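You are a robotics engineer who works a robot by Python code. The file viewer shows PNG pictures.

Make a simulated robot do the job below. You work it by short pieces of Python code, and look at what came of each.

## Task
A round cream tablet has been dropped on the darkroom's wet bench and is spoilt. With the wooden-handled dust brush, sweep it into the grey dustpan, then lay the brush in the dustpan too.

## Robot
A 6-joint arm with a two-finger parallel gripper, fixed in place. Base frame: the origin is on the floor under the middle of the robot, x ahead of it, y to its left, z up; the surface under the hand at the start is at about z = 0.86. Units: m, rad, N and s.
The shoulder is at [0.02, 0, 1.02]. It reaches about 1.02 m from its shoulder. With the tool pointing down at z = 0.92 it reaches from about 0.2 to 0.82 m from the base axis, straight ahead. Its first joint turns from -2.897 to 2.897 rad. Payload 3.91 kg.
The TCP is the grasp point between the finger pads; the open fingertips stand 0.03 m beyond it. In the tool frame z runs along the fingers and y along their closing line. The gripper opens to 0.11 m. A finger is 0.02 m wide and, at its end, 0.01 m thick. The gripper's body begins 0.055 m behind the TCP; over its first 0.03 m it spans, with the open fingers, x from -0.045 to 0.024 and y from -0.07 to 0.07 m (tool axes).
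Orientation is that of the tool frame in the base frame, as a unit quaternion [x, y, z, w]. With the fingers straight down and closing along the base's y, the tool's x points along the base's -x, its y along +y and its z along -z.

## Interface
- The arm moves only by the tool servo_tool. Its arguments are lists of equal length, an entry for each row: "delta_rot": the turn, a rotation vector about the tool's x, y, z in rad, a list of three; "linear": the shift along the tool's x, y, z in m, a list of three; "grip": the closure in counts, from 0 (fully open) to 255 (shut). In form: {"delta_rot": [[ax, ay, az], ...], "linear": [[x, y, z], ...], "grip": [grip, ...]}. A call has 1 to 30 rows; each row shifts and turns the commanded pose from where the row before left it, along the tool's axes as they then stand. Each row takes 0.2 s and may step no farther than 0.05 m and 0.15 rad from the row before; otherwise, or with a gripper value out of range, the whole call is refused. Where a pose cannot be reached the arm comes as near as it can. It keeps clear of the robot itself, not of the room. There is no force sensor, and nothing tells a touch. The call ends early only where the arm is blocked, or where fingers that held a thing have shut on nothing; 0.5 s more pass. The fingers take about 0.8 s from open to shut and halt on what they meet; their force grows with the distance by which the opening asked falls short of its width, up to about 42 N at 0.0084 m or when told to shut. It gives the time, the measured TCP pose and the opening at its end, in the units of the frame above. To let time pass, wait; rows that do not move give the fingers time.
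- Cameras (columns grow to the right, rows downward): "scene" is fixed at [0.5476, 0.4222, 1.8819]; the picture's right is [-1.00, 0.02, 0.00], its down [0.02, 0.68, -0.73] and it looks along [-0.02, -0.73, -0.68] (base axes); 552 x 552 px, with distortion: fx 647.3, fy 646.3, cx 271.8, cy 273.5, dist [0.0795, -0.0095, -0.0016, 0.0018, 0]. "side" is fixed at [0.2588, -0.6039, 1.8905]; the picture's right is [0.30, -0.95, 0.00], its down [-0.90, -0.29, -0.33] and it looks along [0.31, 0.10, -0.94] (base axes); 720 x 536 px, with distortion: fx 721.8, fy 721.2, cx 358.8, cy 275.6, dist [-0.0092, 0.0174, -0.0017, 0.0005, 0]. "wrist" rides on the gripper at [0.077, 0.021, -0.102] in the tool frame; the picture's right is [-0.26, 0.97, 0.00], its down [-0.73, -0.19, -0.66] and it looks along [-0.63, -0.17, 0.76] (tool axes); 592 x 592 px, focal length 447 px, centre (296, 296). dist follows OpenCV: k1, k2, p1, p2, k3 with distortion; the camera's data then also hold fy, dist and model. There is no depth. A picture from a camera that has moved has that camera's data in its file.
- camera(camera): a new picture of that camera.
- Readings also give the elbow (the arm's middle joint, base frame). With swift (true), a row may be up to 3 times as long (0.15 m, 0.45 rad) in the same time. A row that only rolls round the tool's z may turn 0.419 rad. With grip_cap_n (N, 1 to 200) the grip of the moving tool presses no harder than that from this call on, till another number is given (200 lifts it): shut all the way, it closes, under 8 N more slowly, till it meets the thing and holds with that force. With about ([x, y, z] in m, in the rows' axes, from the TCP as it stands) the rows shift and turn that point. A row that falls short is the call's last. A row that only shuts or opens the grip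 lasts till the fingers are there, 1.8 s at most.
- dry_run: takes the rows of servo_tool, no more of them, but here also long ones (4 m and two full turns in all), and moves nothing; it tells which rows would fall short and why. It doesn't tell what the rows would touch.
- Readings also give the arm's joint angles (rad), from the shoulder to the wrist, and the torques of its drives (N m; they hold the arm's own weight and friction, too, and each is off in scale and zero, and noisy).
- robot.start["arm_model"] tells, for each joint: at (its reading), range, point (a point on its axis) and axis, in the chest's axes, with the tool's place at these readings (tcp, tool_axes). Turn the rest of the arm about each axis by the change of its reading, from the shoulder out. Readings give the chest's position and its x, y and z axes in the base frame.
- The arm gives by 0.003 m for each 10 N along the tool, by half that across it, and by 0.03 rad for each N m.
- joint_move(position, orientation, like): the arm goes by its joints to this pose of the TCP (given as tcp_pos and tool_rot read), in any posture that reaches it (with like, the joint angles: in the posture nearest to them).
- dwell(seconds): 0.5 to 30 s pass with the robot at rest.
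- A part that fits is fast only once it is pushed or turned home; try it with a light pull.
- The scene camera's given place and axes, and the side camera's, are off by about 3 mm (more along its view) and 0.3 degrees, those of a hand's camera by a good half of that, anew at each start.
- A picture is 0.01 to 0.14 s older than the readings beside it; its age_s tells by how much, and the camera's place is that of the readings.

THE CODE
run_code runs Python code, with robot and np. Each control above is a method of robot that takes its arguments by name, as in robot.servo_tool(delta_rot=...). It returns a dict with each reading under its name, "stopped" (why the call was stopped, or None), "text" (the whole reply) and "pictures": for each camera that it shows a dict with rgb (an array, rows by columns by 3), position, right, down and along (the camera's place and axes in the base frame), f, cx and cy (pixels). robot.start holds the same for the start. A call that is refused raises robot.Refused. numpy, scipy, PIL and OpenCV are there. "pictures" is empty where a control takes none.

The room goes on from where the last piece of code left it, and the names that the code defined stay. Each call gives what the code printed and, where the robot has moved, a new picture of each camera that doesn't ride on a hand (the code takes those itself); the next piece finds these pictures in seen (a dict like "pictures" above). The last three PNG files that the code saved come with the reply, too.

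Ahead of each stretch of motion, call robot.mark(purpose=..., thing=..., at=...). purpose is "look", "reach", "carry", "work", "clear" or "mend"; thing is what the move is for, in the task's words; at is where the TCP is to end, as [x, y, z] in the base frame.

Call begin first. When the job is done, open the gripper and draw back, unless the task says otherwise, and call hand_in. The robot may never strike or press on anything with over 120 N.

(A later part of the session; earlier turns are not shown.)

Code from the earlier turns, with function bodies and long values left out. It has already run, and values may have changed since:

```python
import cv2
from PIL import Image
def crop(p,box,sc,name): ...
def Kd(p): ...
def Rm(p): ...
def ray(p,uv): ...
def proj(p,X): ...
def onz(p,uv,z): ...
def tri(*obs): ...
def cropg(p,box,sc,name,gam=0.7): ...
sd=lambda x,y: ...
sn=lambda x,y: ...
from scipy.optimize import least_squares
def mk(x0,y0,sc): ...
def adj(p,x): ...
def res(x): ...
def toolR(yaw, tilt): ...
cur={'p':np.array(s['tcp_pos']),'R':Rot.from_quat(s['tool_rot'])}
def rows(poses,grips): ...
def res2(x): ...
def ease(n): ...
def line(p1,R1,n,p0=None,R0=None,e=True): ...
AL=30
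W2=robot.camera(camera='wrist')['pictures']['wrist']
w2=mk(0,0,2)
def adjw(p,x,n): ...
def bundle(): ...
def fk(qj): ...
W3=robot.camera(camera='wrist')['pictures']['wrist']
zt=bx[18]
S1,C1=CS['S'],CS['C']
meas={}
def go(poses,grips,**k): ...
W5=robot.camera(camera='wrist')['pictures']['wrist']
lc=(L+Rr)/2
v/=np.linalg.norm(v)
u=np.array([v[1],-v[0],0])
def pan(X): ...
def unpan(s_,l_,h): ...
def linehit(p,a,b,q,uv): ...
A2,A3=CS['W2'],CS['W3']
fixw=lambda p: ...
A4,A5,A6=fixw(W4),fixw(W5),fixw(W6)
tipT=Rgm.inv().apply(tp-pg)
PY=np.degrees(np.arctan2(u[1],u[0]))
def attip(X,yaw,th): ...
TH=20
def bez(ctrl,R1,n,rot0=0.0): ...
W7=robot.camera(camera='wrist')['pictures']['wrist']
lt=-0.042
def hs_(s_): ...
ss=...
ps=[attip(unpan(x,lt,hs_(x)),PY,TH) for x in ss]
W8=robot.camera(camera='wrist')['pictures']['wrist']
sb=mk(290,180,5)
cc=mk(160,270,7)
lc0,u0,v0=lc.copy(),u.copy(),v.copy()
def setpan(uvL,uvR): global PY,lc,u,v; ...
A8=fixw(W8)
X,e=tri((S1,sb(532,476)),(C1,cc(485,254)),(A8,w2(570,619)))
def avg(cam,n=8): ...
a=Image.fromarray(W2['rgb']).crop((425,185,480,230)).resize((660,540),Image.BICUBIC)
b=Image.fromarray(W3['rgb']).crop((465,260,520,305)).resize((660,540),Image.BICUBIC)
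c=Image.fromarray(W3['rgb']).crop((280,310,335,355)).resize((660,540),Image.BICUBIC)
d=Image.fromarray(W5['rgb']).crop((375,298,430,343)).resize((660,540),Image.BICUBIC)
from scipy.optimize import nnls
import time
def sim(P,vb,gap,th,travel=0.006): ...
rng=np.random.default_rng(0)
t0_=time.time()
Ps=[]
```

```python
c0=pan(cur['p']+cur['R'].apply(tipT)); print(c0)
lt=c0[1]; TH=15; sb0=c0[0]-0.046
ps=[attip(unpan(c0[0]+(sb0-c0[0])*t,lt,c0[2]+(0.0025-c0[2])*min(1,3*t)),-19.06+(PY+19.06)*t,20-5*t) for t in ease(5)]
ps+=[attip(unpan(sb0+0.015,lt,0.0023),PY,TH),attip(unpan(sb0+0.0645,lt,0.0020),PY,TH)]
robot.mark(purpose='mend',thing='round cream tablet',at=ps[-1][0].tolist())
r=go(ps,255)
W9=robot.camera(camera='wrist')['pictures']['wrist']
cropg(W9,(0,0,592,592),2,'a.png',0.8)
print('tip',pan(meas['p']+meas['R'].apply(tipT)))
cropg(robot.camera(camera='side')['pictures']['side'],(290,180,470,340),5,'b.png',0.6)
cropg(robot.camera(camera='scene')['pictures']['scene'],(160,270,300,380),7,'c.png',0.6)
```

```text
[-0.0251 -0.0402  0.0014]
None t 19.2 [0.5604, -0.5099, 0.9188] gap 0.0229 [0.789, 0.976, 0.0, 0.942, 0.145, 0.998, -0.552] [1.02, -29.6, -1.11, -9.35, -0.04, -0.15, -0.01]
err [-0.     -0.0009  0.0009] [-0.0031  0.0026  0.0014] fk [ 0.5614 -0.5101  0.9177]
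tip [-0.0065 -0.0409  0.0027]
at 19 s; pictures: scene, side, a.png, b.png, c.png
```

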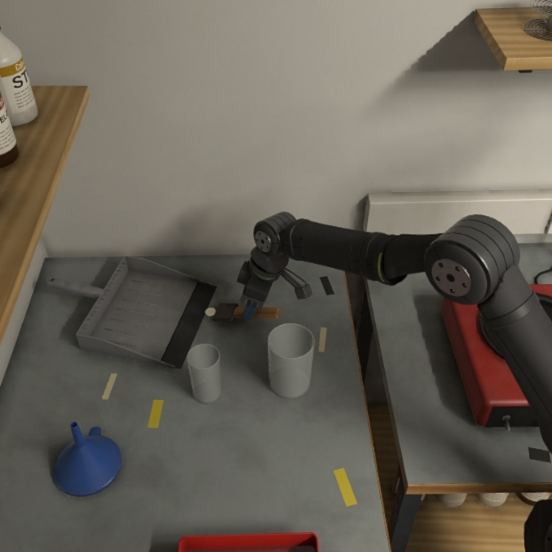

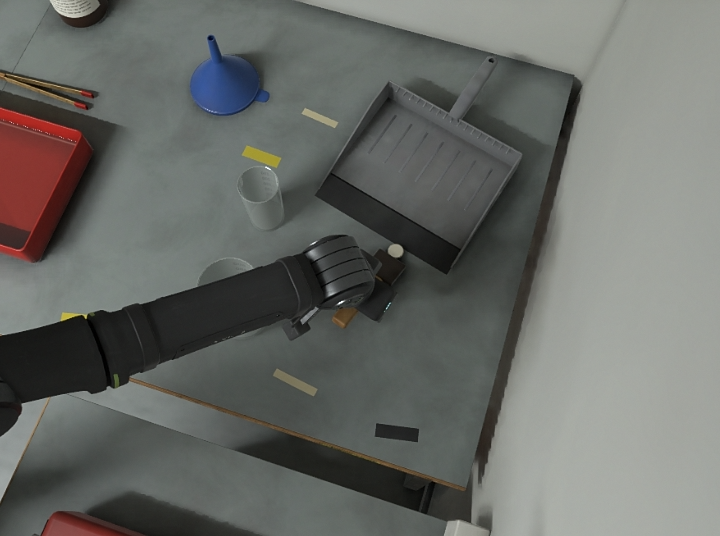

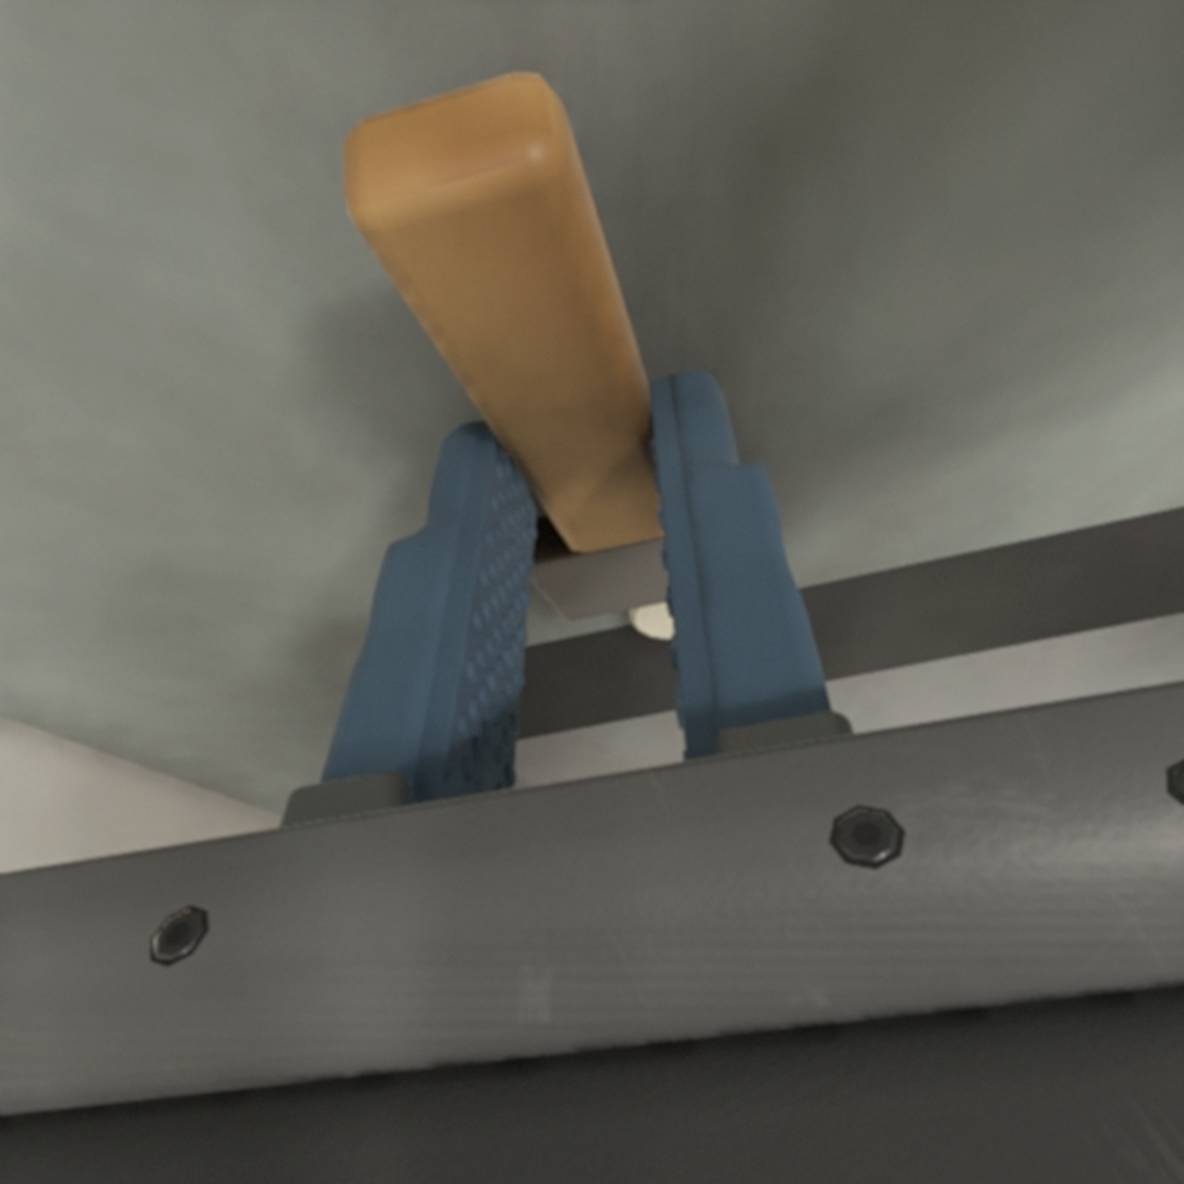

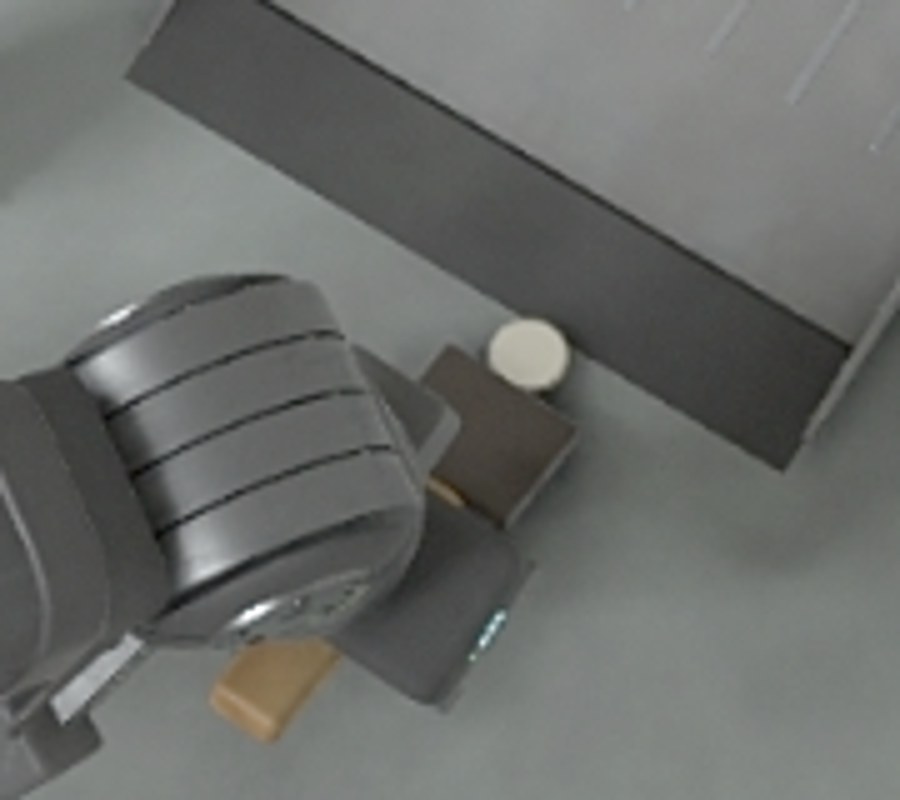

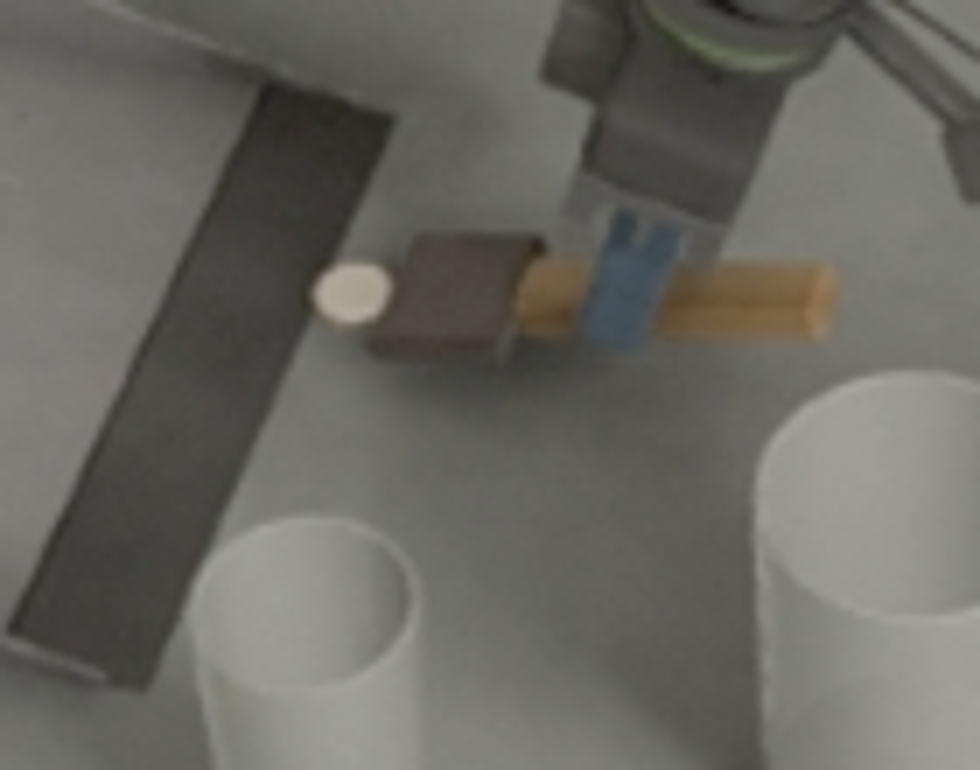

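```python
lc1=lc.copy()
setpan(sb(125,76),sb(786,472))
from scipy.ndimage import map_coordinates
Sa=dict(S1); Sa['rgb']=avg('side',10)['rgb']; Ca=dict(C1); Ca['rgb']=avg('scene',10)['rgb']; Wa=fixw(avg('wrist',10))
def gray(p): return np.asarray(p['rgb'],float).mean(2)
def edge(g,a,b):
    a,b=np.array(a),np.array(b); t=np.linspace(0,1,81); P=a+(b-a)*t[:,None]
    y=map_coordinates(g,[P[:,1],P[:,0]],order=3); mid=(y[:8].mean()+y[-8:].mean())/2
    i=np.where(np.diff(np.sign(y-mid))!=0)[0]; i=i[np.argmin(abs(i-40))]
    return P[i]+(P[i+1]-P[i])*(mid-y[i])/(y[i+1]-y[i])
g=gray(Sa)
E=np.array([pan(onz(Sa,edge(g,proj(Sa,unpan(-.006,l,0))[0],proj(Sa,unpan(.006,l,0))[0]),zt)) for l in list(np.arange(-.11,-.06,.005))+list(np.arange(-.01,.11,.005))])
co=np.polyfit(E[:,1],E[:,0],1); print('lip line side',co,np.polyval(co,-.035))
tc=pan(onz(Sa,sb(529,355),zt+.006)); print(tc)
for h in(.005,.006,.007):
    E=[]
    for a in np.radians(np.arange(-85,86,10)):
        d=np.array([np.cos(a),np.sin(a),0]); E.append(pan(onz(Sa,edge(g,proj(Sa,unpan(*(tc+d*.007)))[0],proj(Sa,unpan(*(tc+d*.017)))[0]),zt+h)))
    E=np.array(E); o_=least_squares(lambda x:np.hypot(E[:,0]-x[0],E[:,1]-x[1])-x[2],[tc[0],tc[1],.012]); print(h,o_.x,'front',o_.x[0]+o_.x[2])
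gw=gray(Wa)
for l in(-.07,-.06,.04,.06): print('lip wrist',pan(onz(Wa,edge(gw,proj(Wa,unpan(-.006,l,0))[0],proj(Wa,unpan(.008,l,0))[0]),zt)))
e=edge(gw,(332,315),(333,325)); print([pan(onz(Wa,e,zt+h)) for h in(.006,.007,.008)])
# overlay of a 24 x 7 mm cylinder on the earlier close pictures
tiles=[]
for q,box in((A2,(425,185)),(A3,(465,260)),(A4,(552,170)),(fixw(W7),(305,300))):
    im=np.array(Image.fromarray(q['rgb']).crop((*box,box[0]+55,box[1]+45)).resize((660,540),Image.BICUBIC))
    for h,col in((0,(255,0,0)),(.007,(0,0,255))):
        a=np.linspace(0,6.283,60); X=np.c_[.5383+.012*np.cos(a),-.4981+.012*np.sin(a),np.full(60,zt+h)]
        for x,y in (proj(q,X)-box+.5)*12: cv2.circle(im,(int(x),int(y)),2,col,-1)
    tiles.append(im)
Image.fromarray(np.vstack([np.hstack(tiles[:2]),np.hstack(tiles[2:])])).save('a.png')
cropg(Wa,(255,280,355,360),12,'b.png',.5)
cropg(Wa,(490,240,590,320),12,'c.png',.5)
```

```text
pan [ 0.6722 -0.504   0.8619] 0.24078365832093768 -15.347099670952177 moved [ 0.0307 -0.0133  0.    ]
lip line side [ 0.0011 -0.0009] -0.0009799653194043792
[-0.0124 -0.0364  0.006 ]
0.005 [-0.012  -0.0359  0.0116] front -0.000400816238735514
0.006 [-0.0123 -0.036   0.0115] front -0.0007649842672396677
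0.007 [-0.0127 -0.0362  0.0115] front -0.0011291520700622577
lip wrist [ 0.0002 -0.07    0.    ]
lip wrist [ 0.0002 -0.06    0.    ]
lip wrist [0.0006 0.04   0.    ]
lip wrist [0.0006 0.06   0.    ]
[array([ 0.0017, -0.0416,  0.006 ]), array([ 0.0001, -0.0413,  0.007 ]), array([-0.0015, -0.0411,  0.008 ])]
at 19 s; pictures: a.png, b.png, c.png
```

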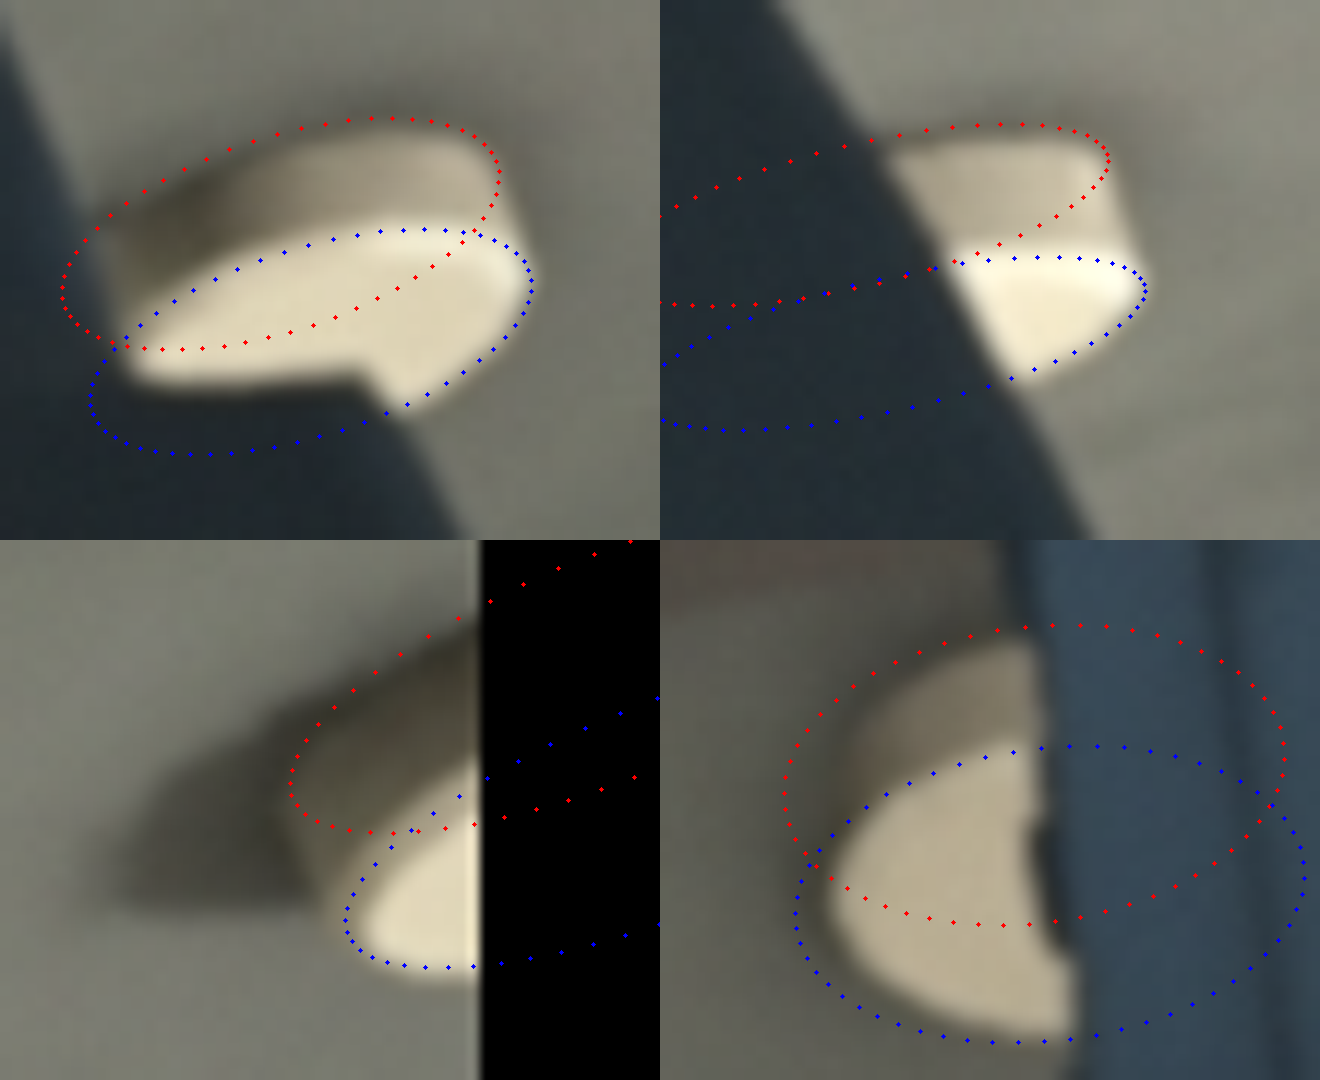

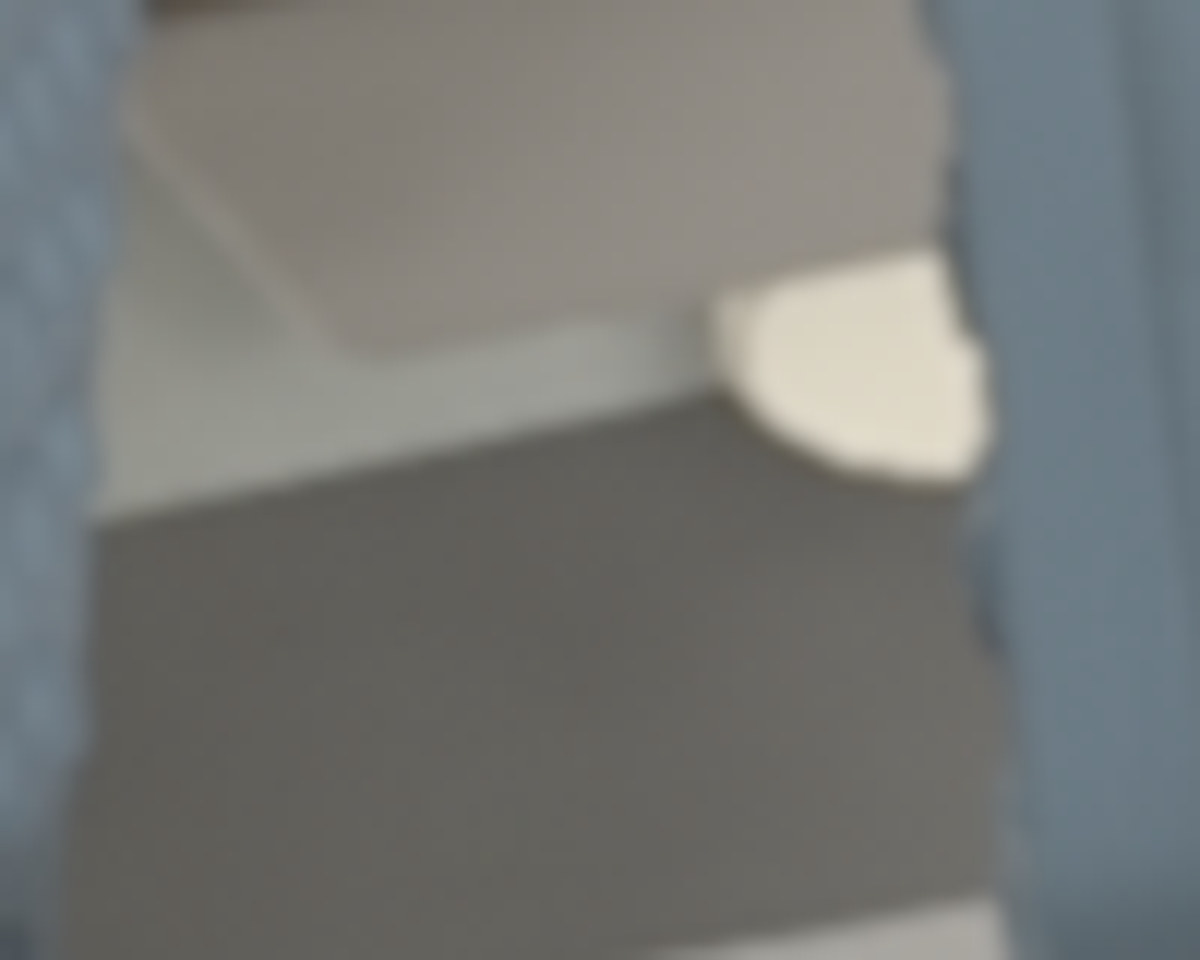

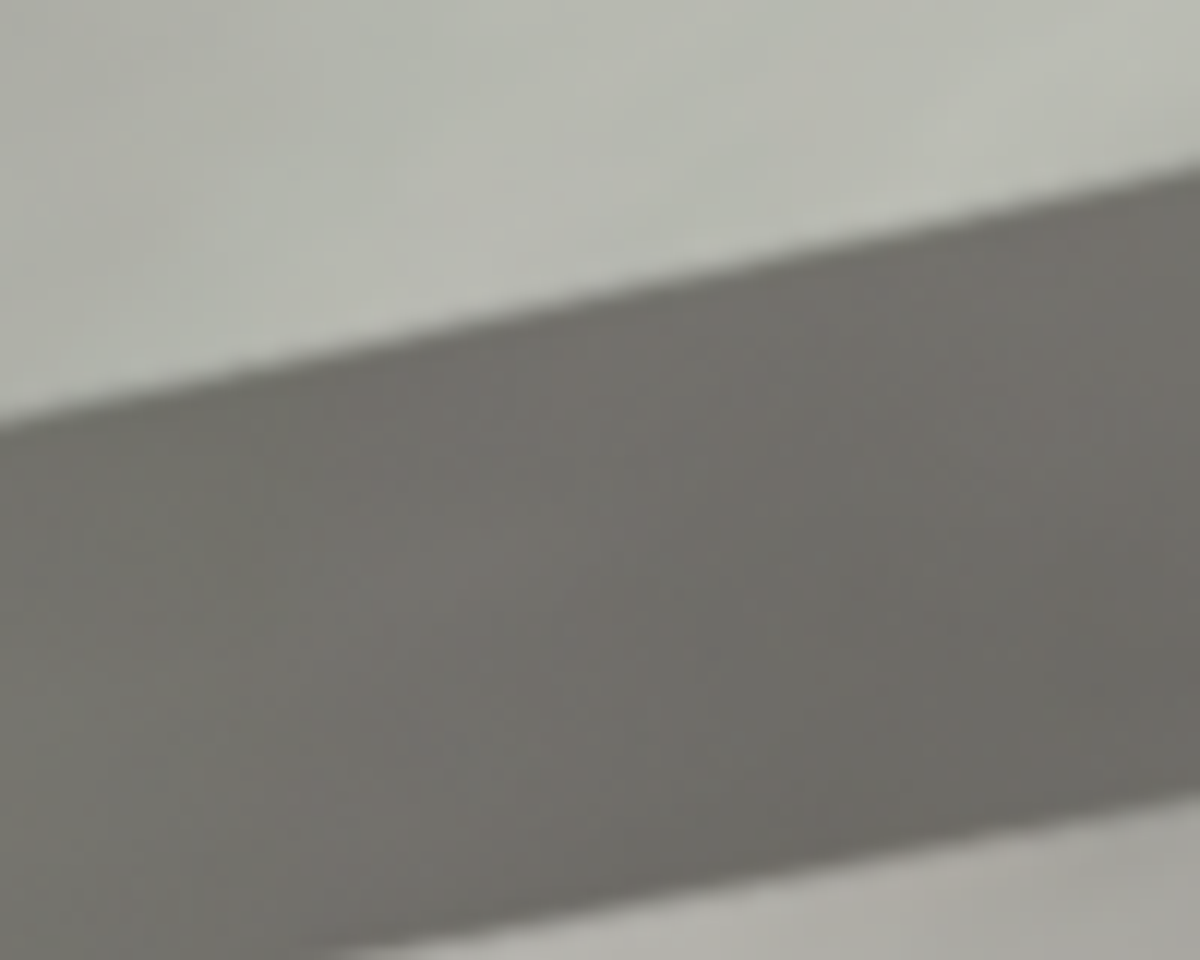

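```python
def sim(P,vb,gap,th,travel=0.006,vz=0):
    dt,tau,d,mu,mub,mul,M,step,ch,imp=P; m=.0045;Rt=.012;H=.0035;I=m*(3*Rt**2+4*H*H)/12
    Mi=np.array([1/m,1/m,1/I,1/M]); q=np.array([-Rt-gap+max(ch-step,0),H,0,0.]); vv=np.zeros(4)
    t_=np.radians(th); nb=np.array([np.cos(t_),-np.sin(t_)])
    b=np.array([q[0]-Rt-vb*dt*(2+np.random.rand()),2*H-ch if th>=0 else .002]); B=2/(d*tau);K=1/(d*tau*tau); nr=np.array([-.139,.990]); up=np.array([0,1.])
    for k in range(int((gap+travel)/vb/dt)+4):
        c,s_=np.cos(q[2]),np.sin(q[2]); ex=np.array([c,s_]);ez=np.array([-s_,c]); C_=q[:2]
        fb,f2,rb=C_+(Rt-ch)*ex-H*ez,C_+Rt*ex-(H-ch)*ez,C_-(Rt-ch)*ex-H*ez; con=[]
        for p in(fb,rb):
            if p[1]<0: con.append((p,up,p[1],mu,0,0))
        for p in(C_-Rt*ex+(H-ch)*ez,C_-Rt*ex-.0015*ez):
            g=(p-b)@nb
            if g<0: con.append((p,nb,g,mub,0,vb))
        e=np.array([q[3],step]); nc=(ez-ex)*.7071
        g,p,n=max([(-(e-f2)@ex,e,-ex),((fb-e)@nc if ch else -1,e,nc),((fb-e)@nr,fb,nr),((fb-e)@ez if q[2]>.14 else -1,e,ez)],key=lambda x:x[0])
        if g<0: con.append((p,n,g,mul,1,0))
        a0=np.array([0,-9.81,0,0.]); mp=max(mu,mul*.8)
        if con:
            J=[];ar=[];RR=np.zeros((2*len(con),)*2); Rn=(1-d)/d/m
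            for i,(p,n,g,f,ip,vo) in enumerate(con):
                r_=p-C_; t=np.array([-n[1],n[0]]); x=f*f/imp; RR[2*i:2*i+2,2*i:2*i+2]=Rn*np.array([[1+x,1-x],[1-x,1+x]])
                for sg in(1,-1):
                    w=n+sg*f*t; j=np.array([w[0],w[1],r_[0]*w[1]-r_[1]*w[0],-w[0]*ip]); J.append(j); ar.append(-B*(j@vv-w[0]*vo-w[1]*vo*vz)-K*g)
            J=np.array(J);ar=np.array(ar)
        def solve(Mi):
            if not con: return a0,0
            Lc=np.linalg.cholesky((J*Mi)@J.T+RR); f,_=nnls(Lc.T,np.linalg.solve(Lc,ar-J@a0),maxiter=300); F=J.T@f
            return a0+Mi*F,F[3]
        F=1e9
        if vv[3]<=1e-5: a,F=solve(Mi*[1,1,1,0])
        if F>mp*M*9.81: a0[3]=-mp*9.81; a,F=solve(Mi)
        vv=vv+a*dt; vv[3]=max(vv[3],0); q=q+vv*dt; b+=vb*dt*np.array([1,vz])
        if q[0]+Rt-q[3]>0.0028: return True
    return False
rng=np.random.default_rng(1); t0_=time.time(); Ps=[]; n_=0
while len(Ps)<70 and time.time()-t0_<25:
    P=(rng.choice([.001,.002]),rng.choice([.004,.005,.008,.01]),rng.choice([.95,.99,.999]),rng.uniform(.25,.8),rng.uniform(.5,1),rng.uniform(.3,1),rng.uniform(.08,.25),rng.choice([.00005,.0001,.0002,.0003,.0005]),rng.choice([0,.0009]),rng.choice([1,10])); n_+=1
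    if not sim(P,.13,0,15,.012) and not sim(P,.03,.0003,20,.0035): Ps.append(P)
Ps=np.array(Ps); print(n_,len(Ps)); 
for j in(2,7,8): print(np.unique(Ps[:,j],return_counts=True))
for th in(15,4,0):
  for gap in(0,.005,.02):
    print(th,gap,[(vb,float(round(np.mean([sim(P,vb,gap,th,.015) for P in Ps]),2))) for vb in(.25,.4,.6)])
```

```text
14724 21
(array([0.999]), array([21]))
(array([0.0001, 0.0002, 0.0003, 0.0005]), array([ 1,  3,  5, 12]))
(array([0.]), array([21]))
15 0 [(0.25, 0.52), (0.4, 0.43), (0.6, 0.52)]
15 0.005 [(0.25, 0.76), (0.4, 0.81), (0.6, 0.95)]
15 0.02 [(0.25, 0.9), (0.4, 1.0), (0.6, 0.9)]
4 0 [(0.25, 0.48), (0.4, 0.43), (0.6, 0.38)]
4 0.005 [(0.25, 1.0), (0.4, 1.0), (0.6, 1.0)]
4 0.02 [(0.25, 1.0), (0.4, 1.0), (0.6, 1.0)]
0 0 [(0.25, 0.38), (0.4, 0.33), (0.6, 0.24)]
0 0.005 [(0.25, 1.0), (0.4, 1.0), (0.6, 1.0)]
0 0.02 [(0.25, 1.0), (0.4, 1.0), (0.6, 1.0)]
at 19 s; pictures: none, as the robot has not moved
```

```python
rng=np.random.default_rng(2)
for st in(.0005,.001,.0015):
    t0_=time.time(); Ps=[]; n_=0
    while len(Ps)<25 and time.time()-t0_<6:
        P=(rng.choice([.001,.002]),rng.choice([.004,.005,.008]),rng.choice([.95,.99,.999]),rng.uniform(.25,.8),rng.uniform(.5,1),rng.uniform(.3,1),rng.uniform(.08,.25),st,0,rng.choice([1,10])); n_+=1
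        if not sim(P,.12,0,15,.012): Ps.append(P)
    print('step',st,n_,len(Ps))
    for th in(15,4):
      for gap in(.006,.015,.03):
        print(th,gap,[(vb,float(round(np.mean([sim(P,vb,gap,th,.02) for P in Ps]),2))) for vb in(.2,.3,.45,.6)])
for th in(18,20,22,24):
    p,R=attip(unpan(0.056,-0.036,0.003),PY,th); print(th,np.linalg.norm(p-R.apply([0,0,.205])-[0.02,0,1.02]),robot.dry_run(**rows([(p,R)],255))['text'][:100])
```

```text
step 0.0005 1502 25
15 0.006 [(0.2, 1.0), (0.3, 0.88), (0.45, 0.96), (0.6, 0.88)]
15 0.015 [(0.2, 1.0), (0.3, 0.96), (0.45, 0.92), (0.6, 0.96)]
15 0.03 [(0.2, 0.96), (0.3, 0.96), (0.45, 1.0), (0.6, 1.0)]
4 0.006 [(0.2, 1.0), (0.3, 1.0), (0.45, 1.0), (0.6, 1.0)]
4 0.015 [(0.2, 1.0), (0.3, 1.0), (0.45, 1.0), (0.6, 1.0)]
4 0.03 [(0.2, 1.0), (0.3, 1.0), (0.45, 1.0), (0.6, 1.0)]
step 0.001 330 25
15 0.006 [(0.2, 1.0), (0.3, 0.92), (0.45, 0.84), (0.6, 0.96)]
15 0.015 [(0.2, 1.0), (0.3, 1.0), (0.45, 1.0), (0.6, 0.96)]
15 0.03 [(0.2, 0.96), (0.3, 1.0), (0.45, 1.0), (0.6, 1.0)]
4 0.006 [(0.2, 1.0), (0.3, 1.0), (0.45, 1.0), (0.6, 1.0)]
4 0.015 [(0.2, 1.0), (0.3, 1.0), (0.45, 1.0), (0.6, 1.0)]
4 0.03 [(0.2, 1.0), (0.3, 1.0), (0.45, 1.0), (0.6, 1.0)]
step 0.0015 224 25
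15 0.006 [(0.2, 0.92), (0.3, 0.96), (0.45, 0.96), (0.6, 0.92)]
15 0.015 [(0.2, 0.96), (0.3, 0.96), (0.45, 0.96), (0.6, 0.96)]
15 0.03 [(0.2, 0.96), (0.3, 1.0), (0.45, 0.96), (0.6, 0.96)]
4 0.006 [(0.2, 1.0), (0.3, 1.0), (0.45, 1.0), (0.6, 1.0)]
4 0.015 [(0.2, 1.0), (0.3, 1.0), (0.45, 1.0), (0.6, 1.0)]
4 0.03 [(0.2, 1.0), (0.3, 1.0), (0.45, 1.0), (0.6, 1.0)]
18 0.787868596336795 every row is in reach
20 0.7964820631630007 every row is in reach
22 0.8052021507485129 every row is in reach
24 0.8140149805475384 every row is in reach
at 19 s; pictures: scene, side
```

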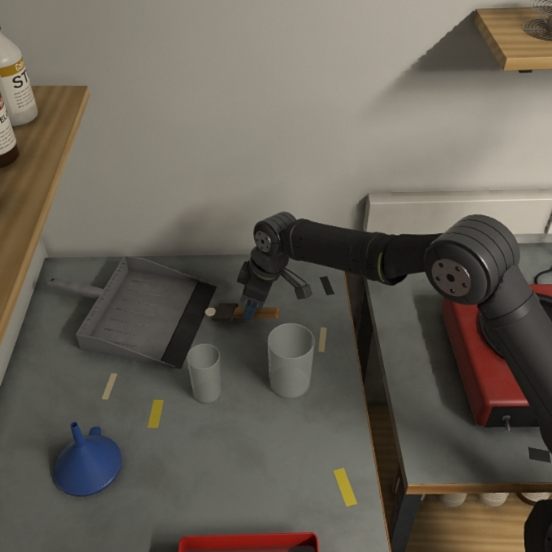

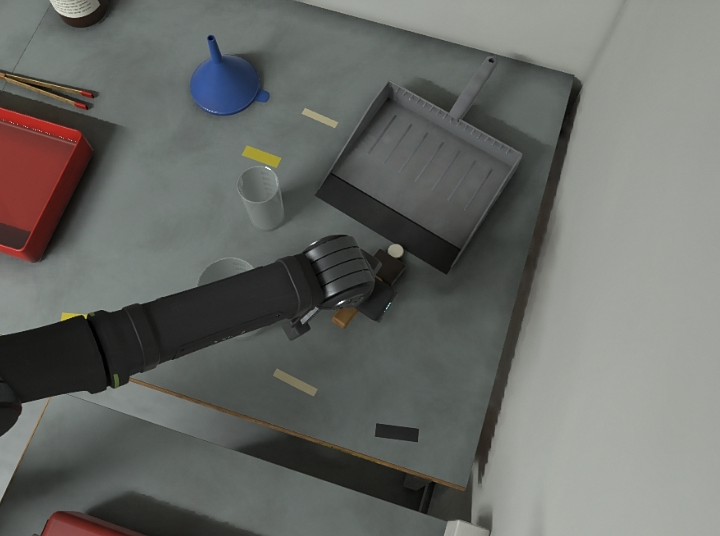

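```python
c0=pan(cur['p']+cur['R'].apply(tipT)); print(c0); lt=-0.037
way=[(-0.029,0.004),(-0.028,0.012),(-0.018,0.019),(0.002,0.022),(0.026,0.021),(0.044,0.017),(0.053,0.011),(0.056,0.006),(0.056,0.0035)]
ps=[attip(unpan(a,lt,h),-17.46+(PY+17.46)*t,15+5*t) for (a,h),t in zip(way,ease(len(way)))]
ps+=[attip(unpan(0.056-0.046*t,lt,0.003),PY,20) for t in ease(10)]
robot.mark(purpose='mend',thing='grey dustpan',at=ps[-1][0].tolist())
r=go(ps,255,grip_cap_n=200)
def look():
    w=robot.camera(camera='wrist')['pictures']['wrist']
    cropg(w,(0,0,592,592),2,'a.png',0.8)
    print('tip',pan(meas['p']+meas['R'].apply(tipT)))
    cropg(robot.camera(camera='side')['pictures']['side'],(290,180,470,340),5,'b.png',0.6)
    cropg(robot.camera(camera='scene')['pictures']['scene'],(160,270,300,380),7,'c.png',0.6)
    return w
W10=look()
```

```text
[-0.0264 -0.0373  0.002 ]
None t 23.5 [0.5987, -0.521, 0.9268] gap 0.0227 [0.757, 1.098, 0.0, 0.675, 0.094, 1.21, -0.517] [2.15, -29.39, -1.04, -8.12, -0.62, 0.52, -0.06]
err [-0.0009  0.0015  0.0011] [-0.0027 -0.009  -0.0017] fk [ 0.5983 -0.5217  0.9266]
tip [ 0.0093 -0.0355  0.0048]
at 24 s; pictures: scene, side, a.png, b.png, c.png
```

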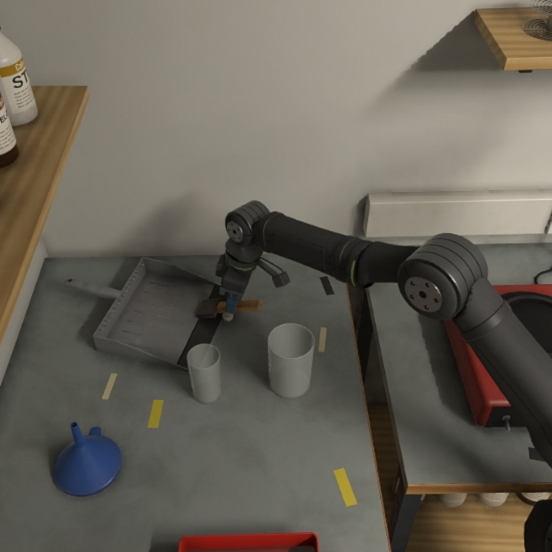

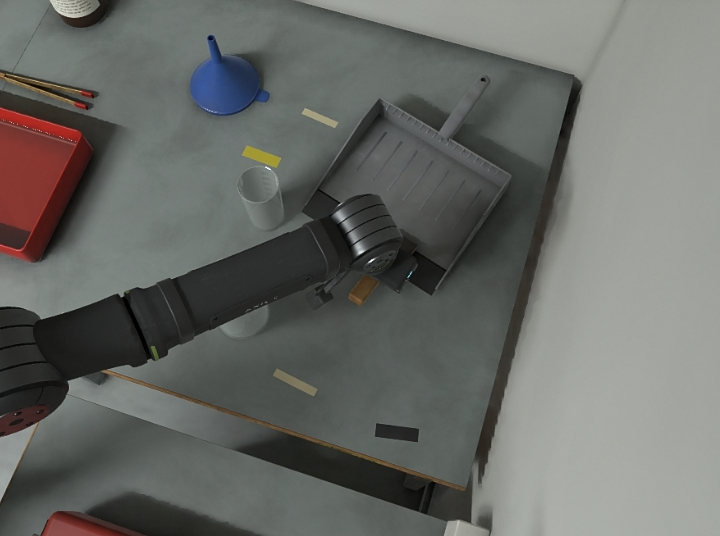

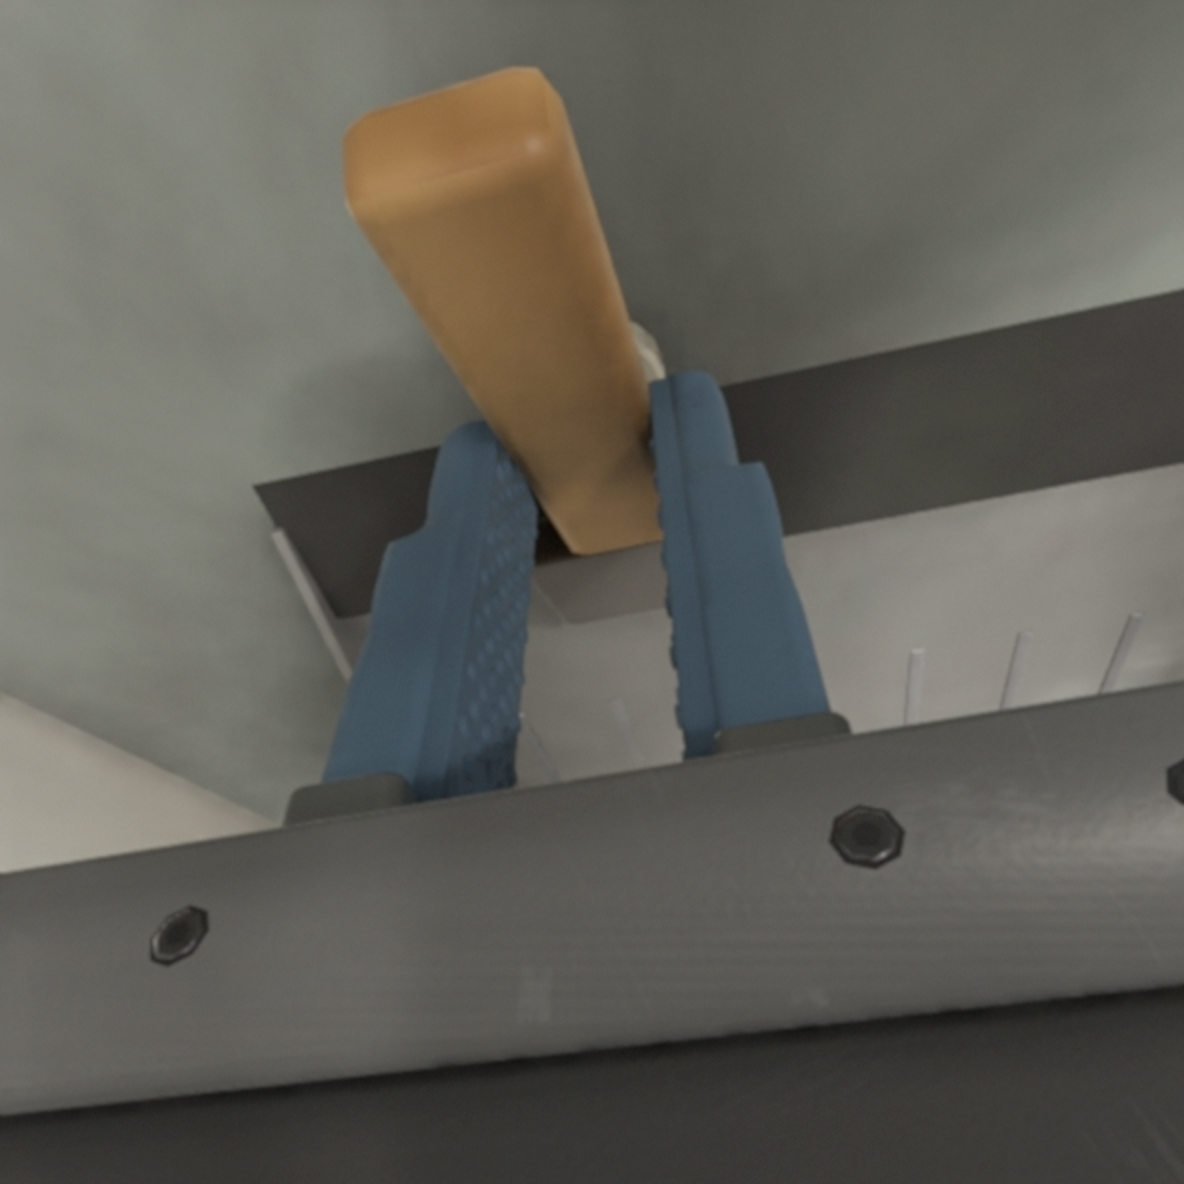

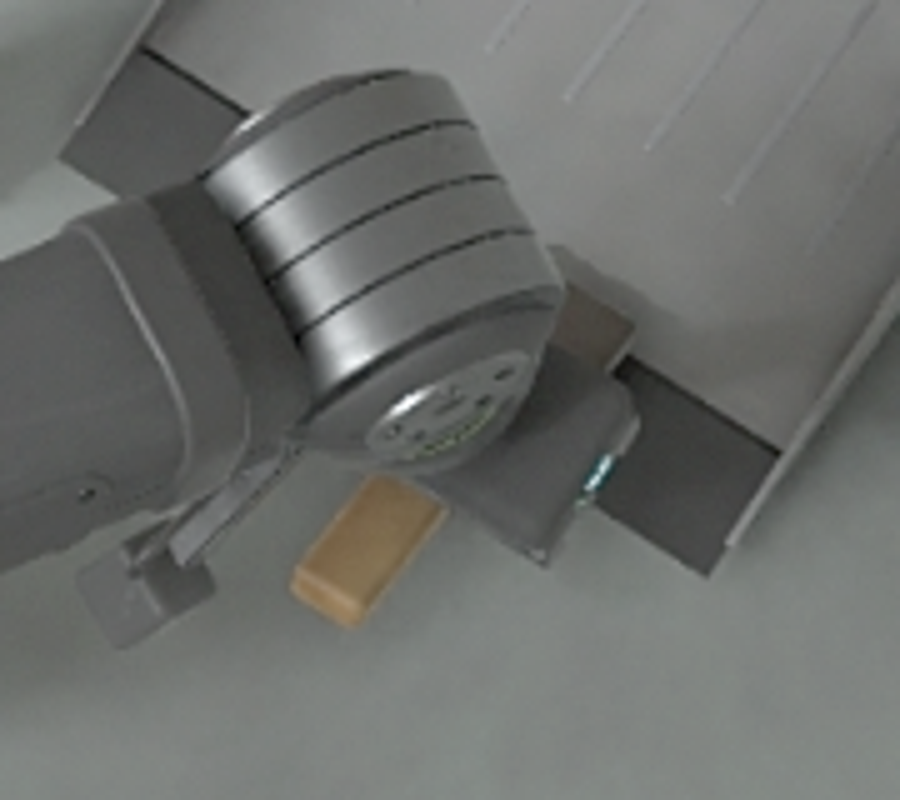

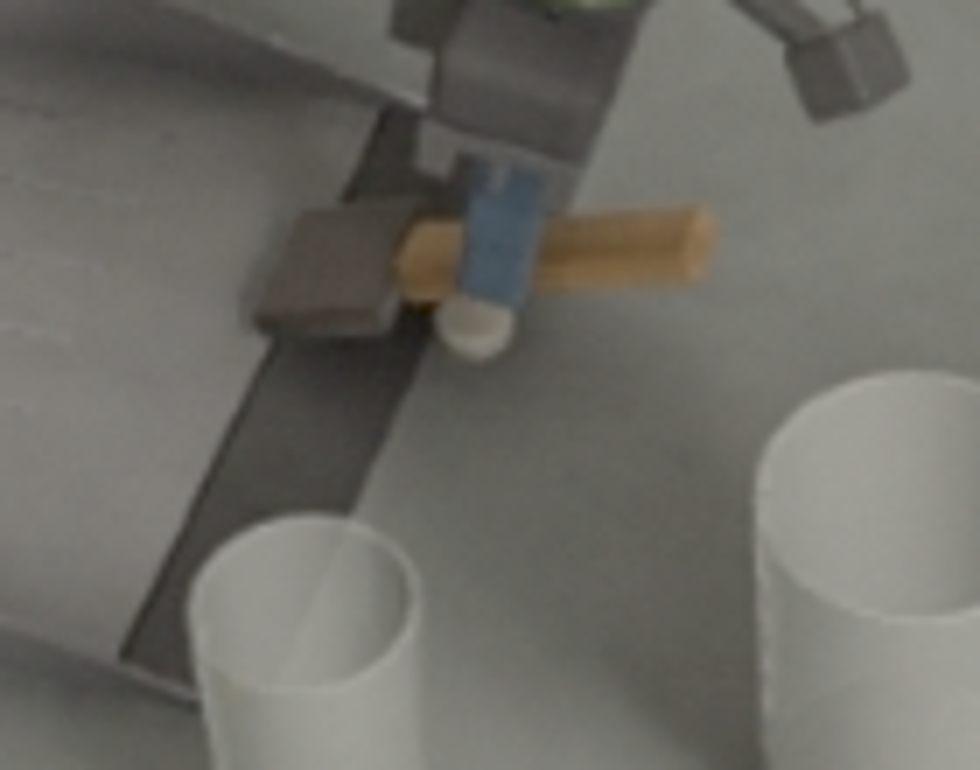

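```python
setpan(sb(59,158),sb(708,578))
tb=pan(onz(C1,cc(475,323),zt+.007)); c0=pan(cur['p']+cur['R'].apply(tipT)); print('tablet',tb,'tip',c0)
y0=-15.35
way=[(c0[0]+.001,0.007),(c0[0]-0.002,0.011),(0.038,0.0115),(0.028,0.009),(0.019,0.006),(0.012,0.004),(0.006,0.0032),(0.0,0.003),(-0.005,0.003),(-0.009,0.003)]
ps=[attip(unpan(a,c0[1]+(tb[1]-c0[1])*t,h),y0+(PY-y0)*t,20) for (a,h),t in zip(way,[0,.2,.5,.8,1,1,1,1,1,1])]
robot.mark(purpose='mend',thing='round cream tablet',at=ps[-1][0].tolist())
r=go(ps,255)
W11=look()
```

```text
pan [ 0.6361 -0.4922  0.8619] 0.2399745853519552 -17.0419655186585 moved [-0.0054 -0.0014  0.    ]
tablet [-0.0136 -0.0348  0.007 ] tip [ 0.0491 -0.0374  0.003 ]
None t 26.0 [0.544, -0.5007, 0.9258] gap 0.0227 [0.785, 0.953, 0.0, 0.953, 0.094, 1.08, -0.529] [0.7, -28.74, -0.91, -8.06, -0.32, 0.36, 0.08]
err [-0.0014  0.0001  0.0001] [-0.0011 -0.0057 -0.005 ] fk [ 0.5448 -0.5004  0.926 ]
tip [-0.0101 -0.0347  0.0035]
at 26 s; pictures: scene, side, a.png, b.png, c.png
```

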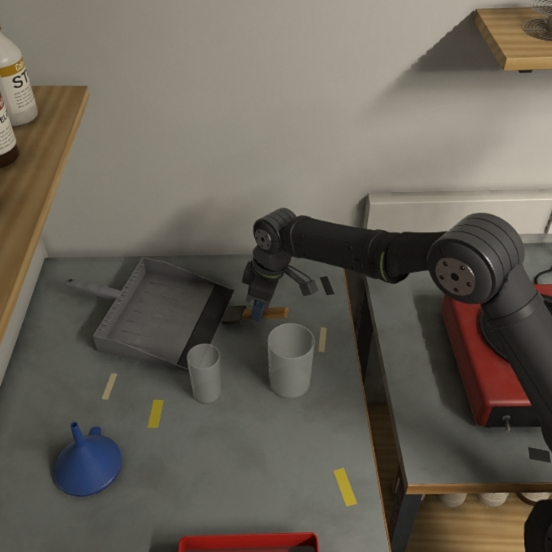

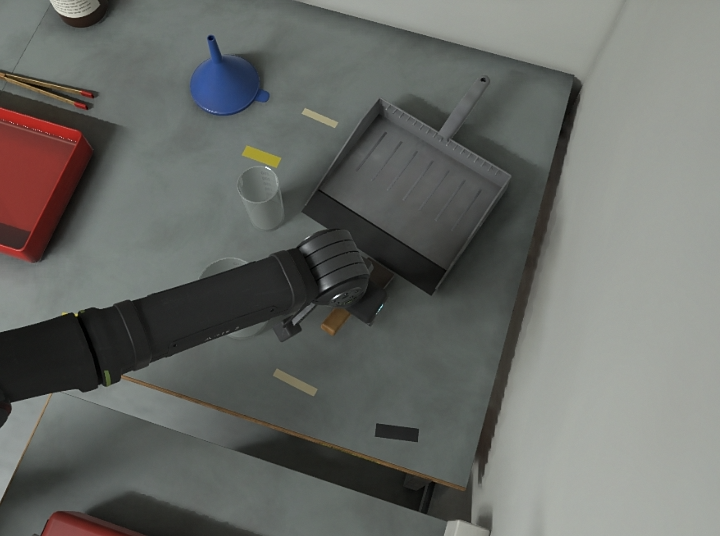

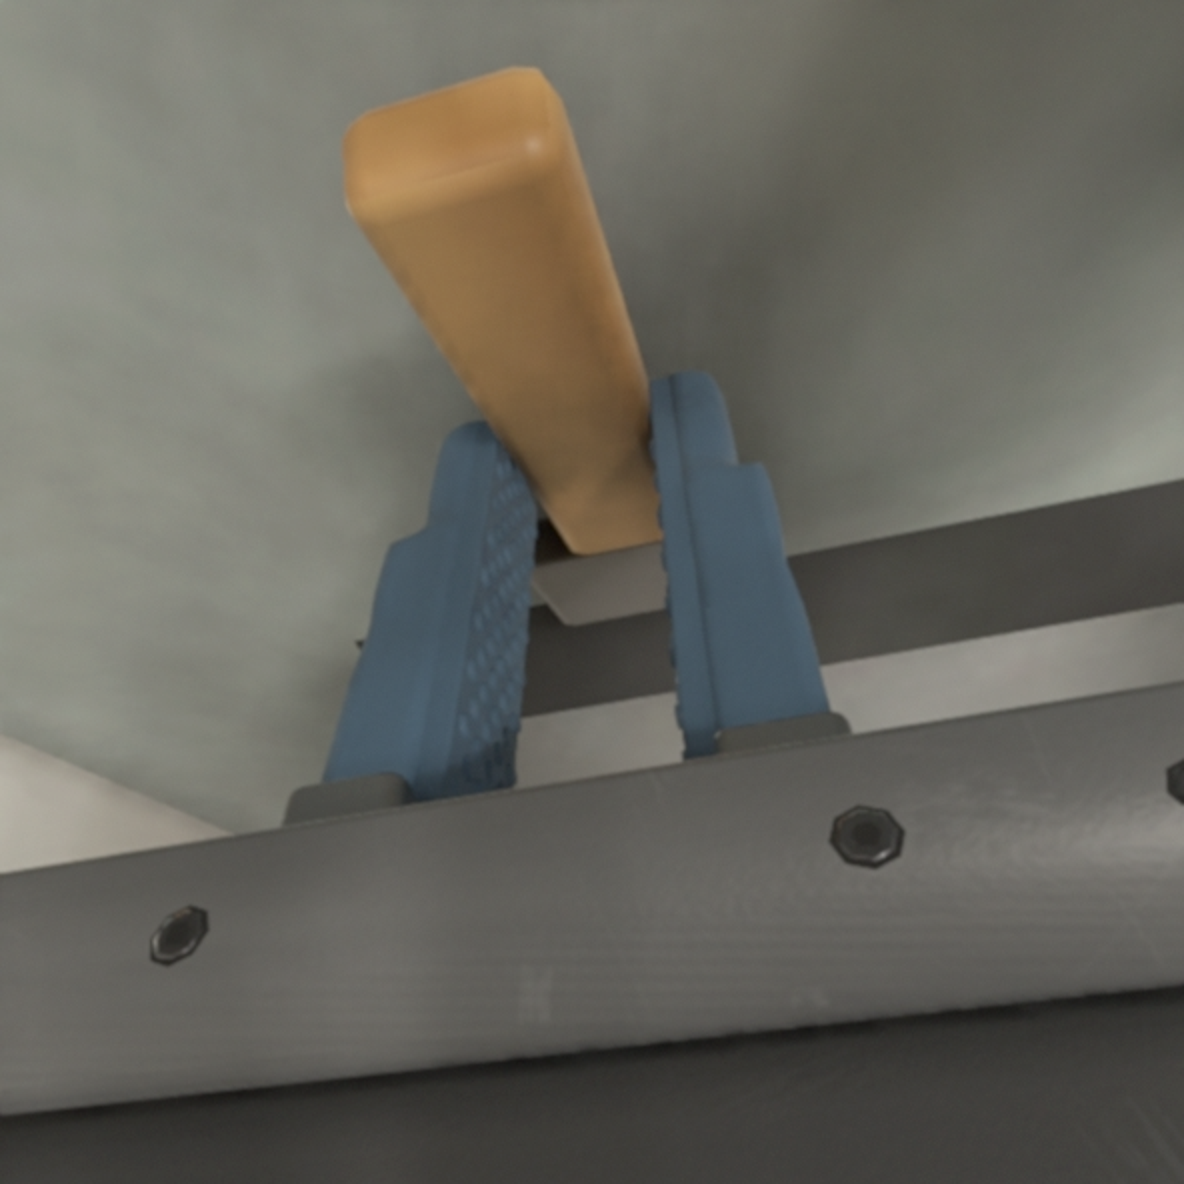

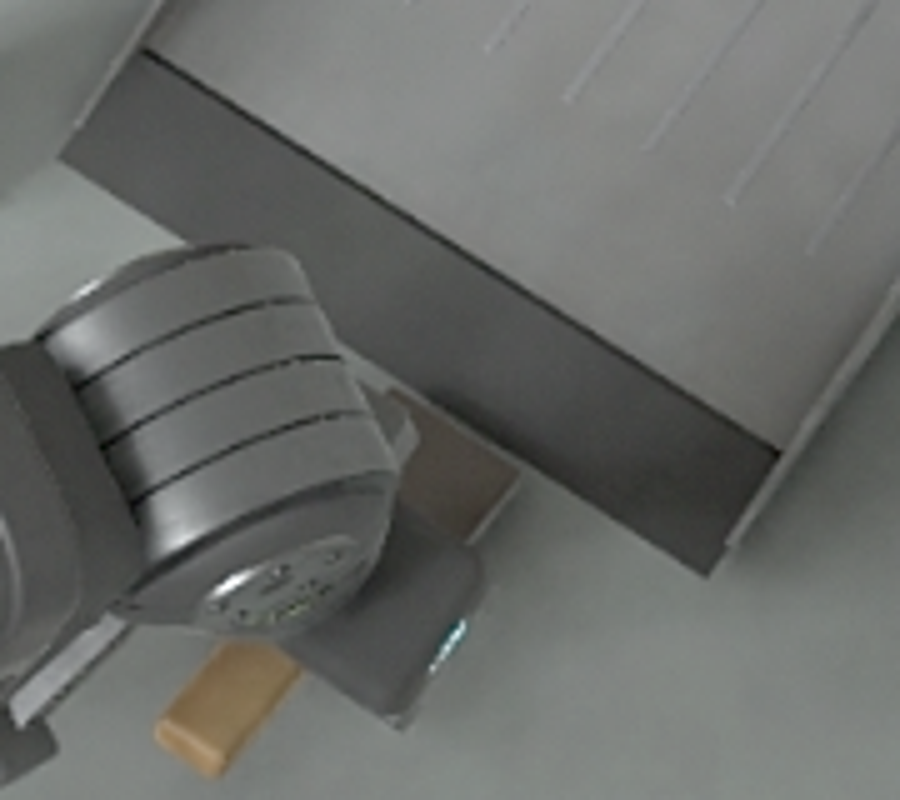

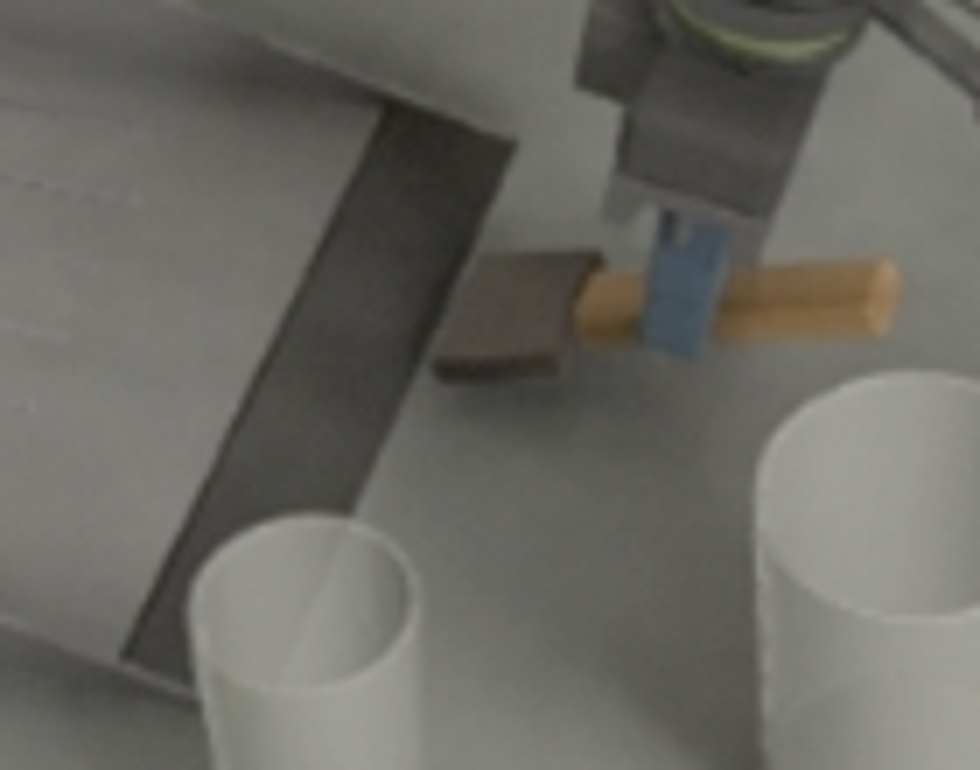

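```python
t0=cur['p']+cur['R'].apply(tipT); lt=tb[1]; t1=unpan(-0.115,lt,0.002); TH=5.5
tips=bez([t0,t0+[0,0,.03],t1+[0,0,.02]+0.02*u,t1],toolR(PY,AL-TH),10,0.15)
ps=[(X-R.apply(tipT),R) for X,R in tips]
print([pan(X).round(3).tolist() for X,R in tips])
robot.mark(purpose='mend',thing='round cream tablet',at=ps[-1][0].tolist())
r=go(ps,255)
W12=look()
```

```text
[[-0.009, -0.035, 0.005], [-0.012, -0.035, 0.011], [-0.02, -0.035, 0.017], [-0.034, -0.035, 0.021], [-0.054, -0.035, 0.021], [-0.076, -0.035, 0.018], [-0.094, -0.035, 0.013], [-0.107, -0.035, 0.008], [-0.113, -0.035, 0.004], [-0.115, -0.035, 0.002]]
None t 28.7 [0.4316, -0.4651, 0.9048] gap 0.0227 [0.929, 0.709, 0.0, 1.518, 0.447, 0.606, -0.967] [1.15, -23.25, -0.82, -8.11, -0.09, -0.03, 0.04]
err [-0.0002  0.0009  0.0008] [ 0.0015 -0.0031 -0.0059] fk [ 0.4307 -0.4653  0.9043]
tip [-0.1154 -0.0337  0.0031]
at 29 s; pictures: scene, side, a.png, b.png, c.png
```

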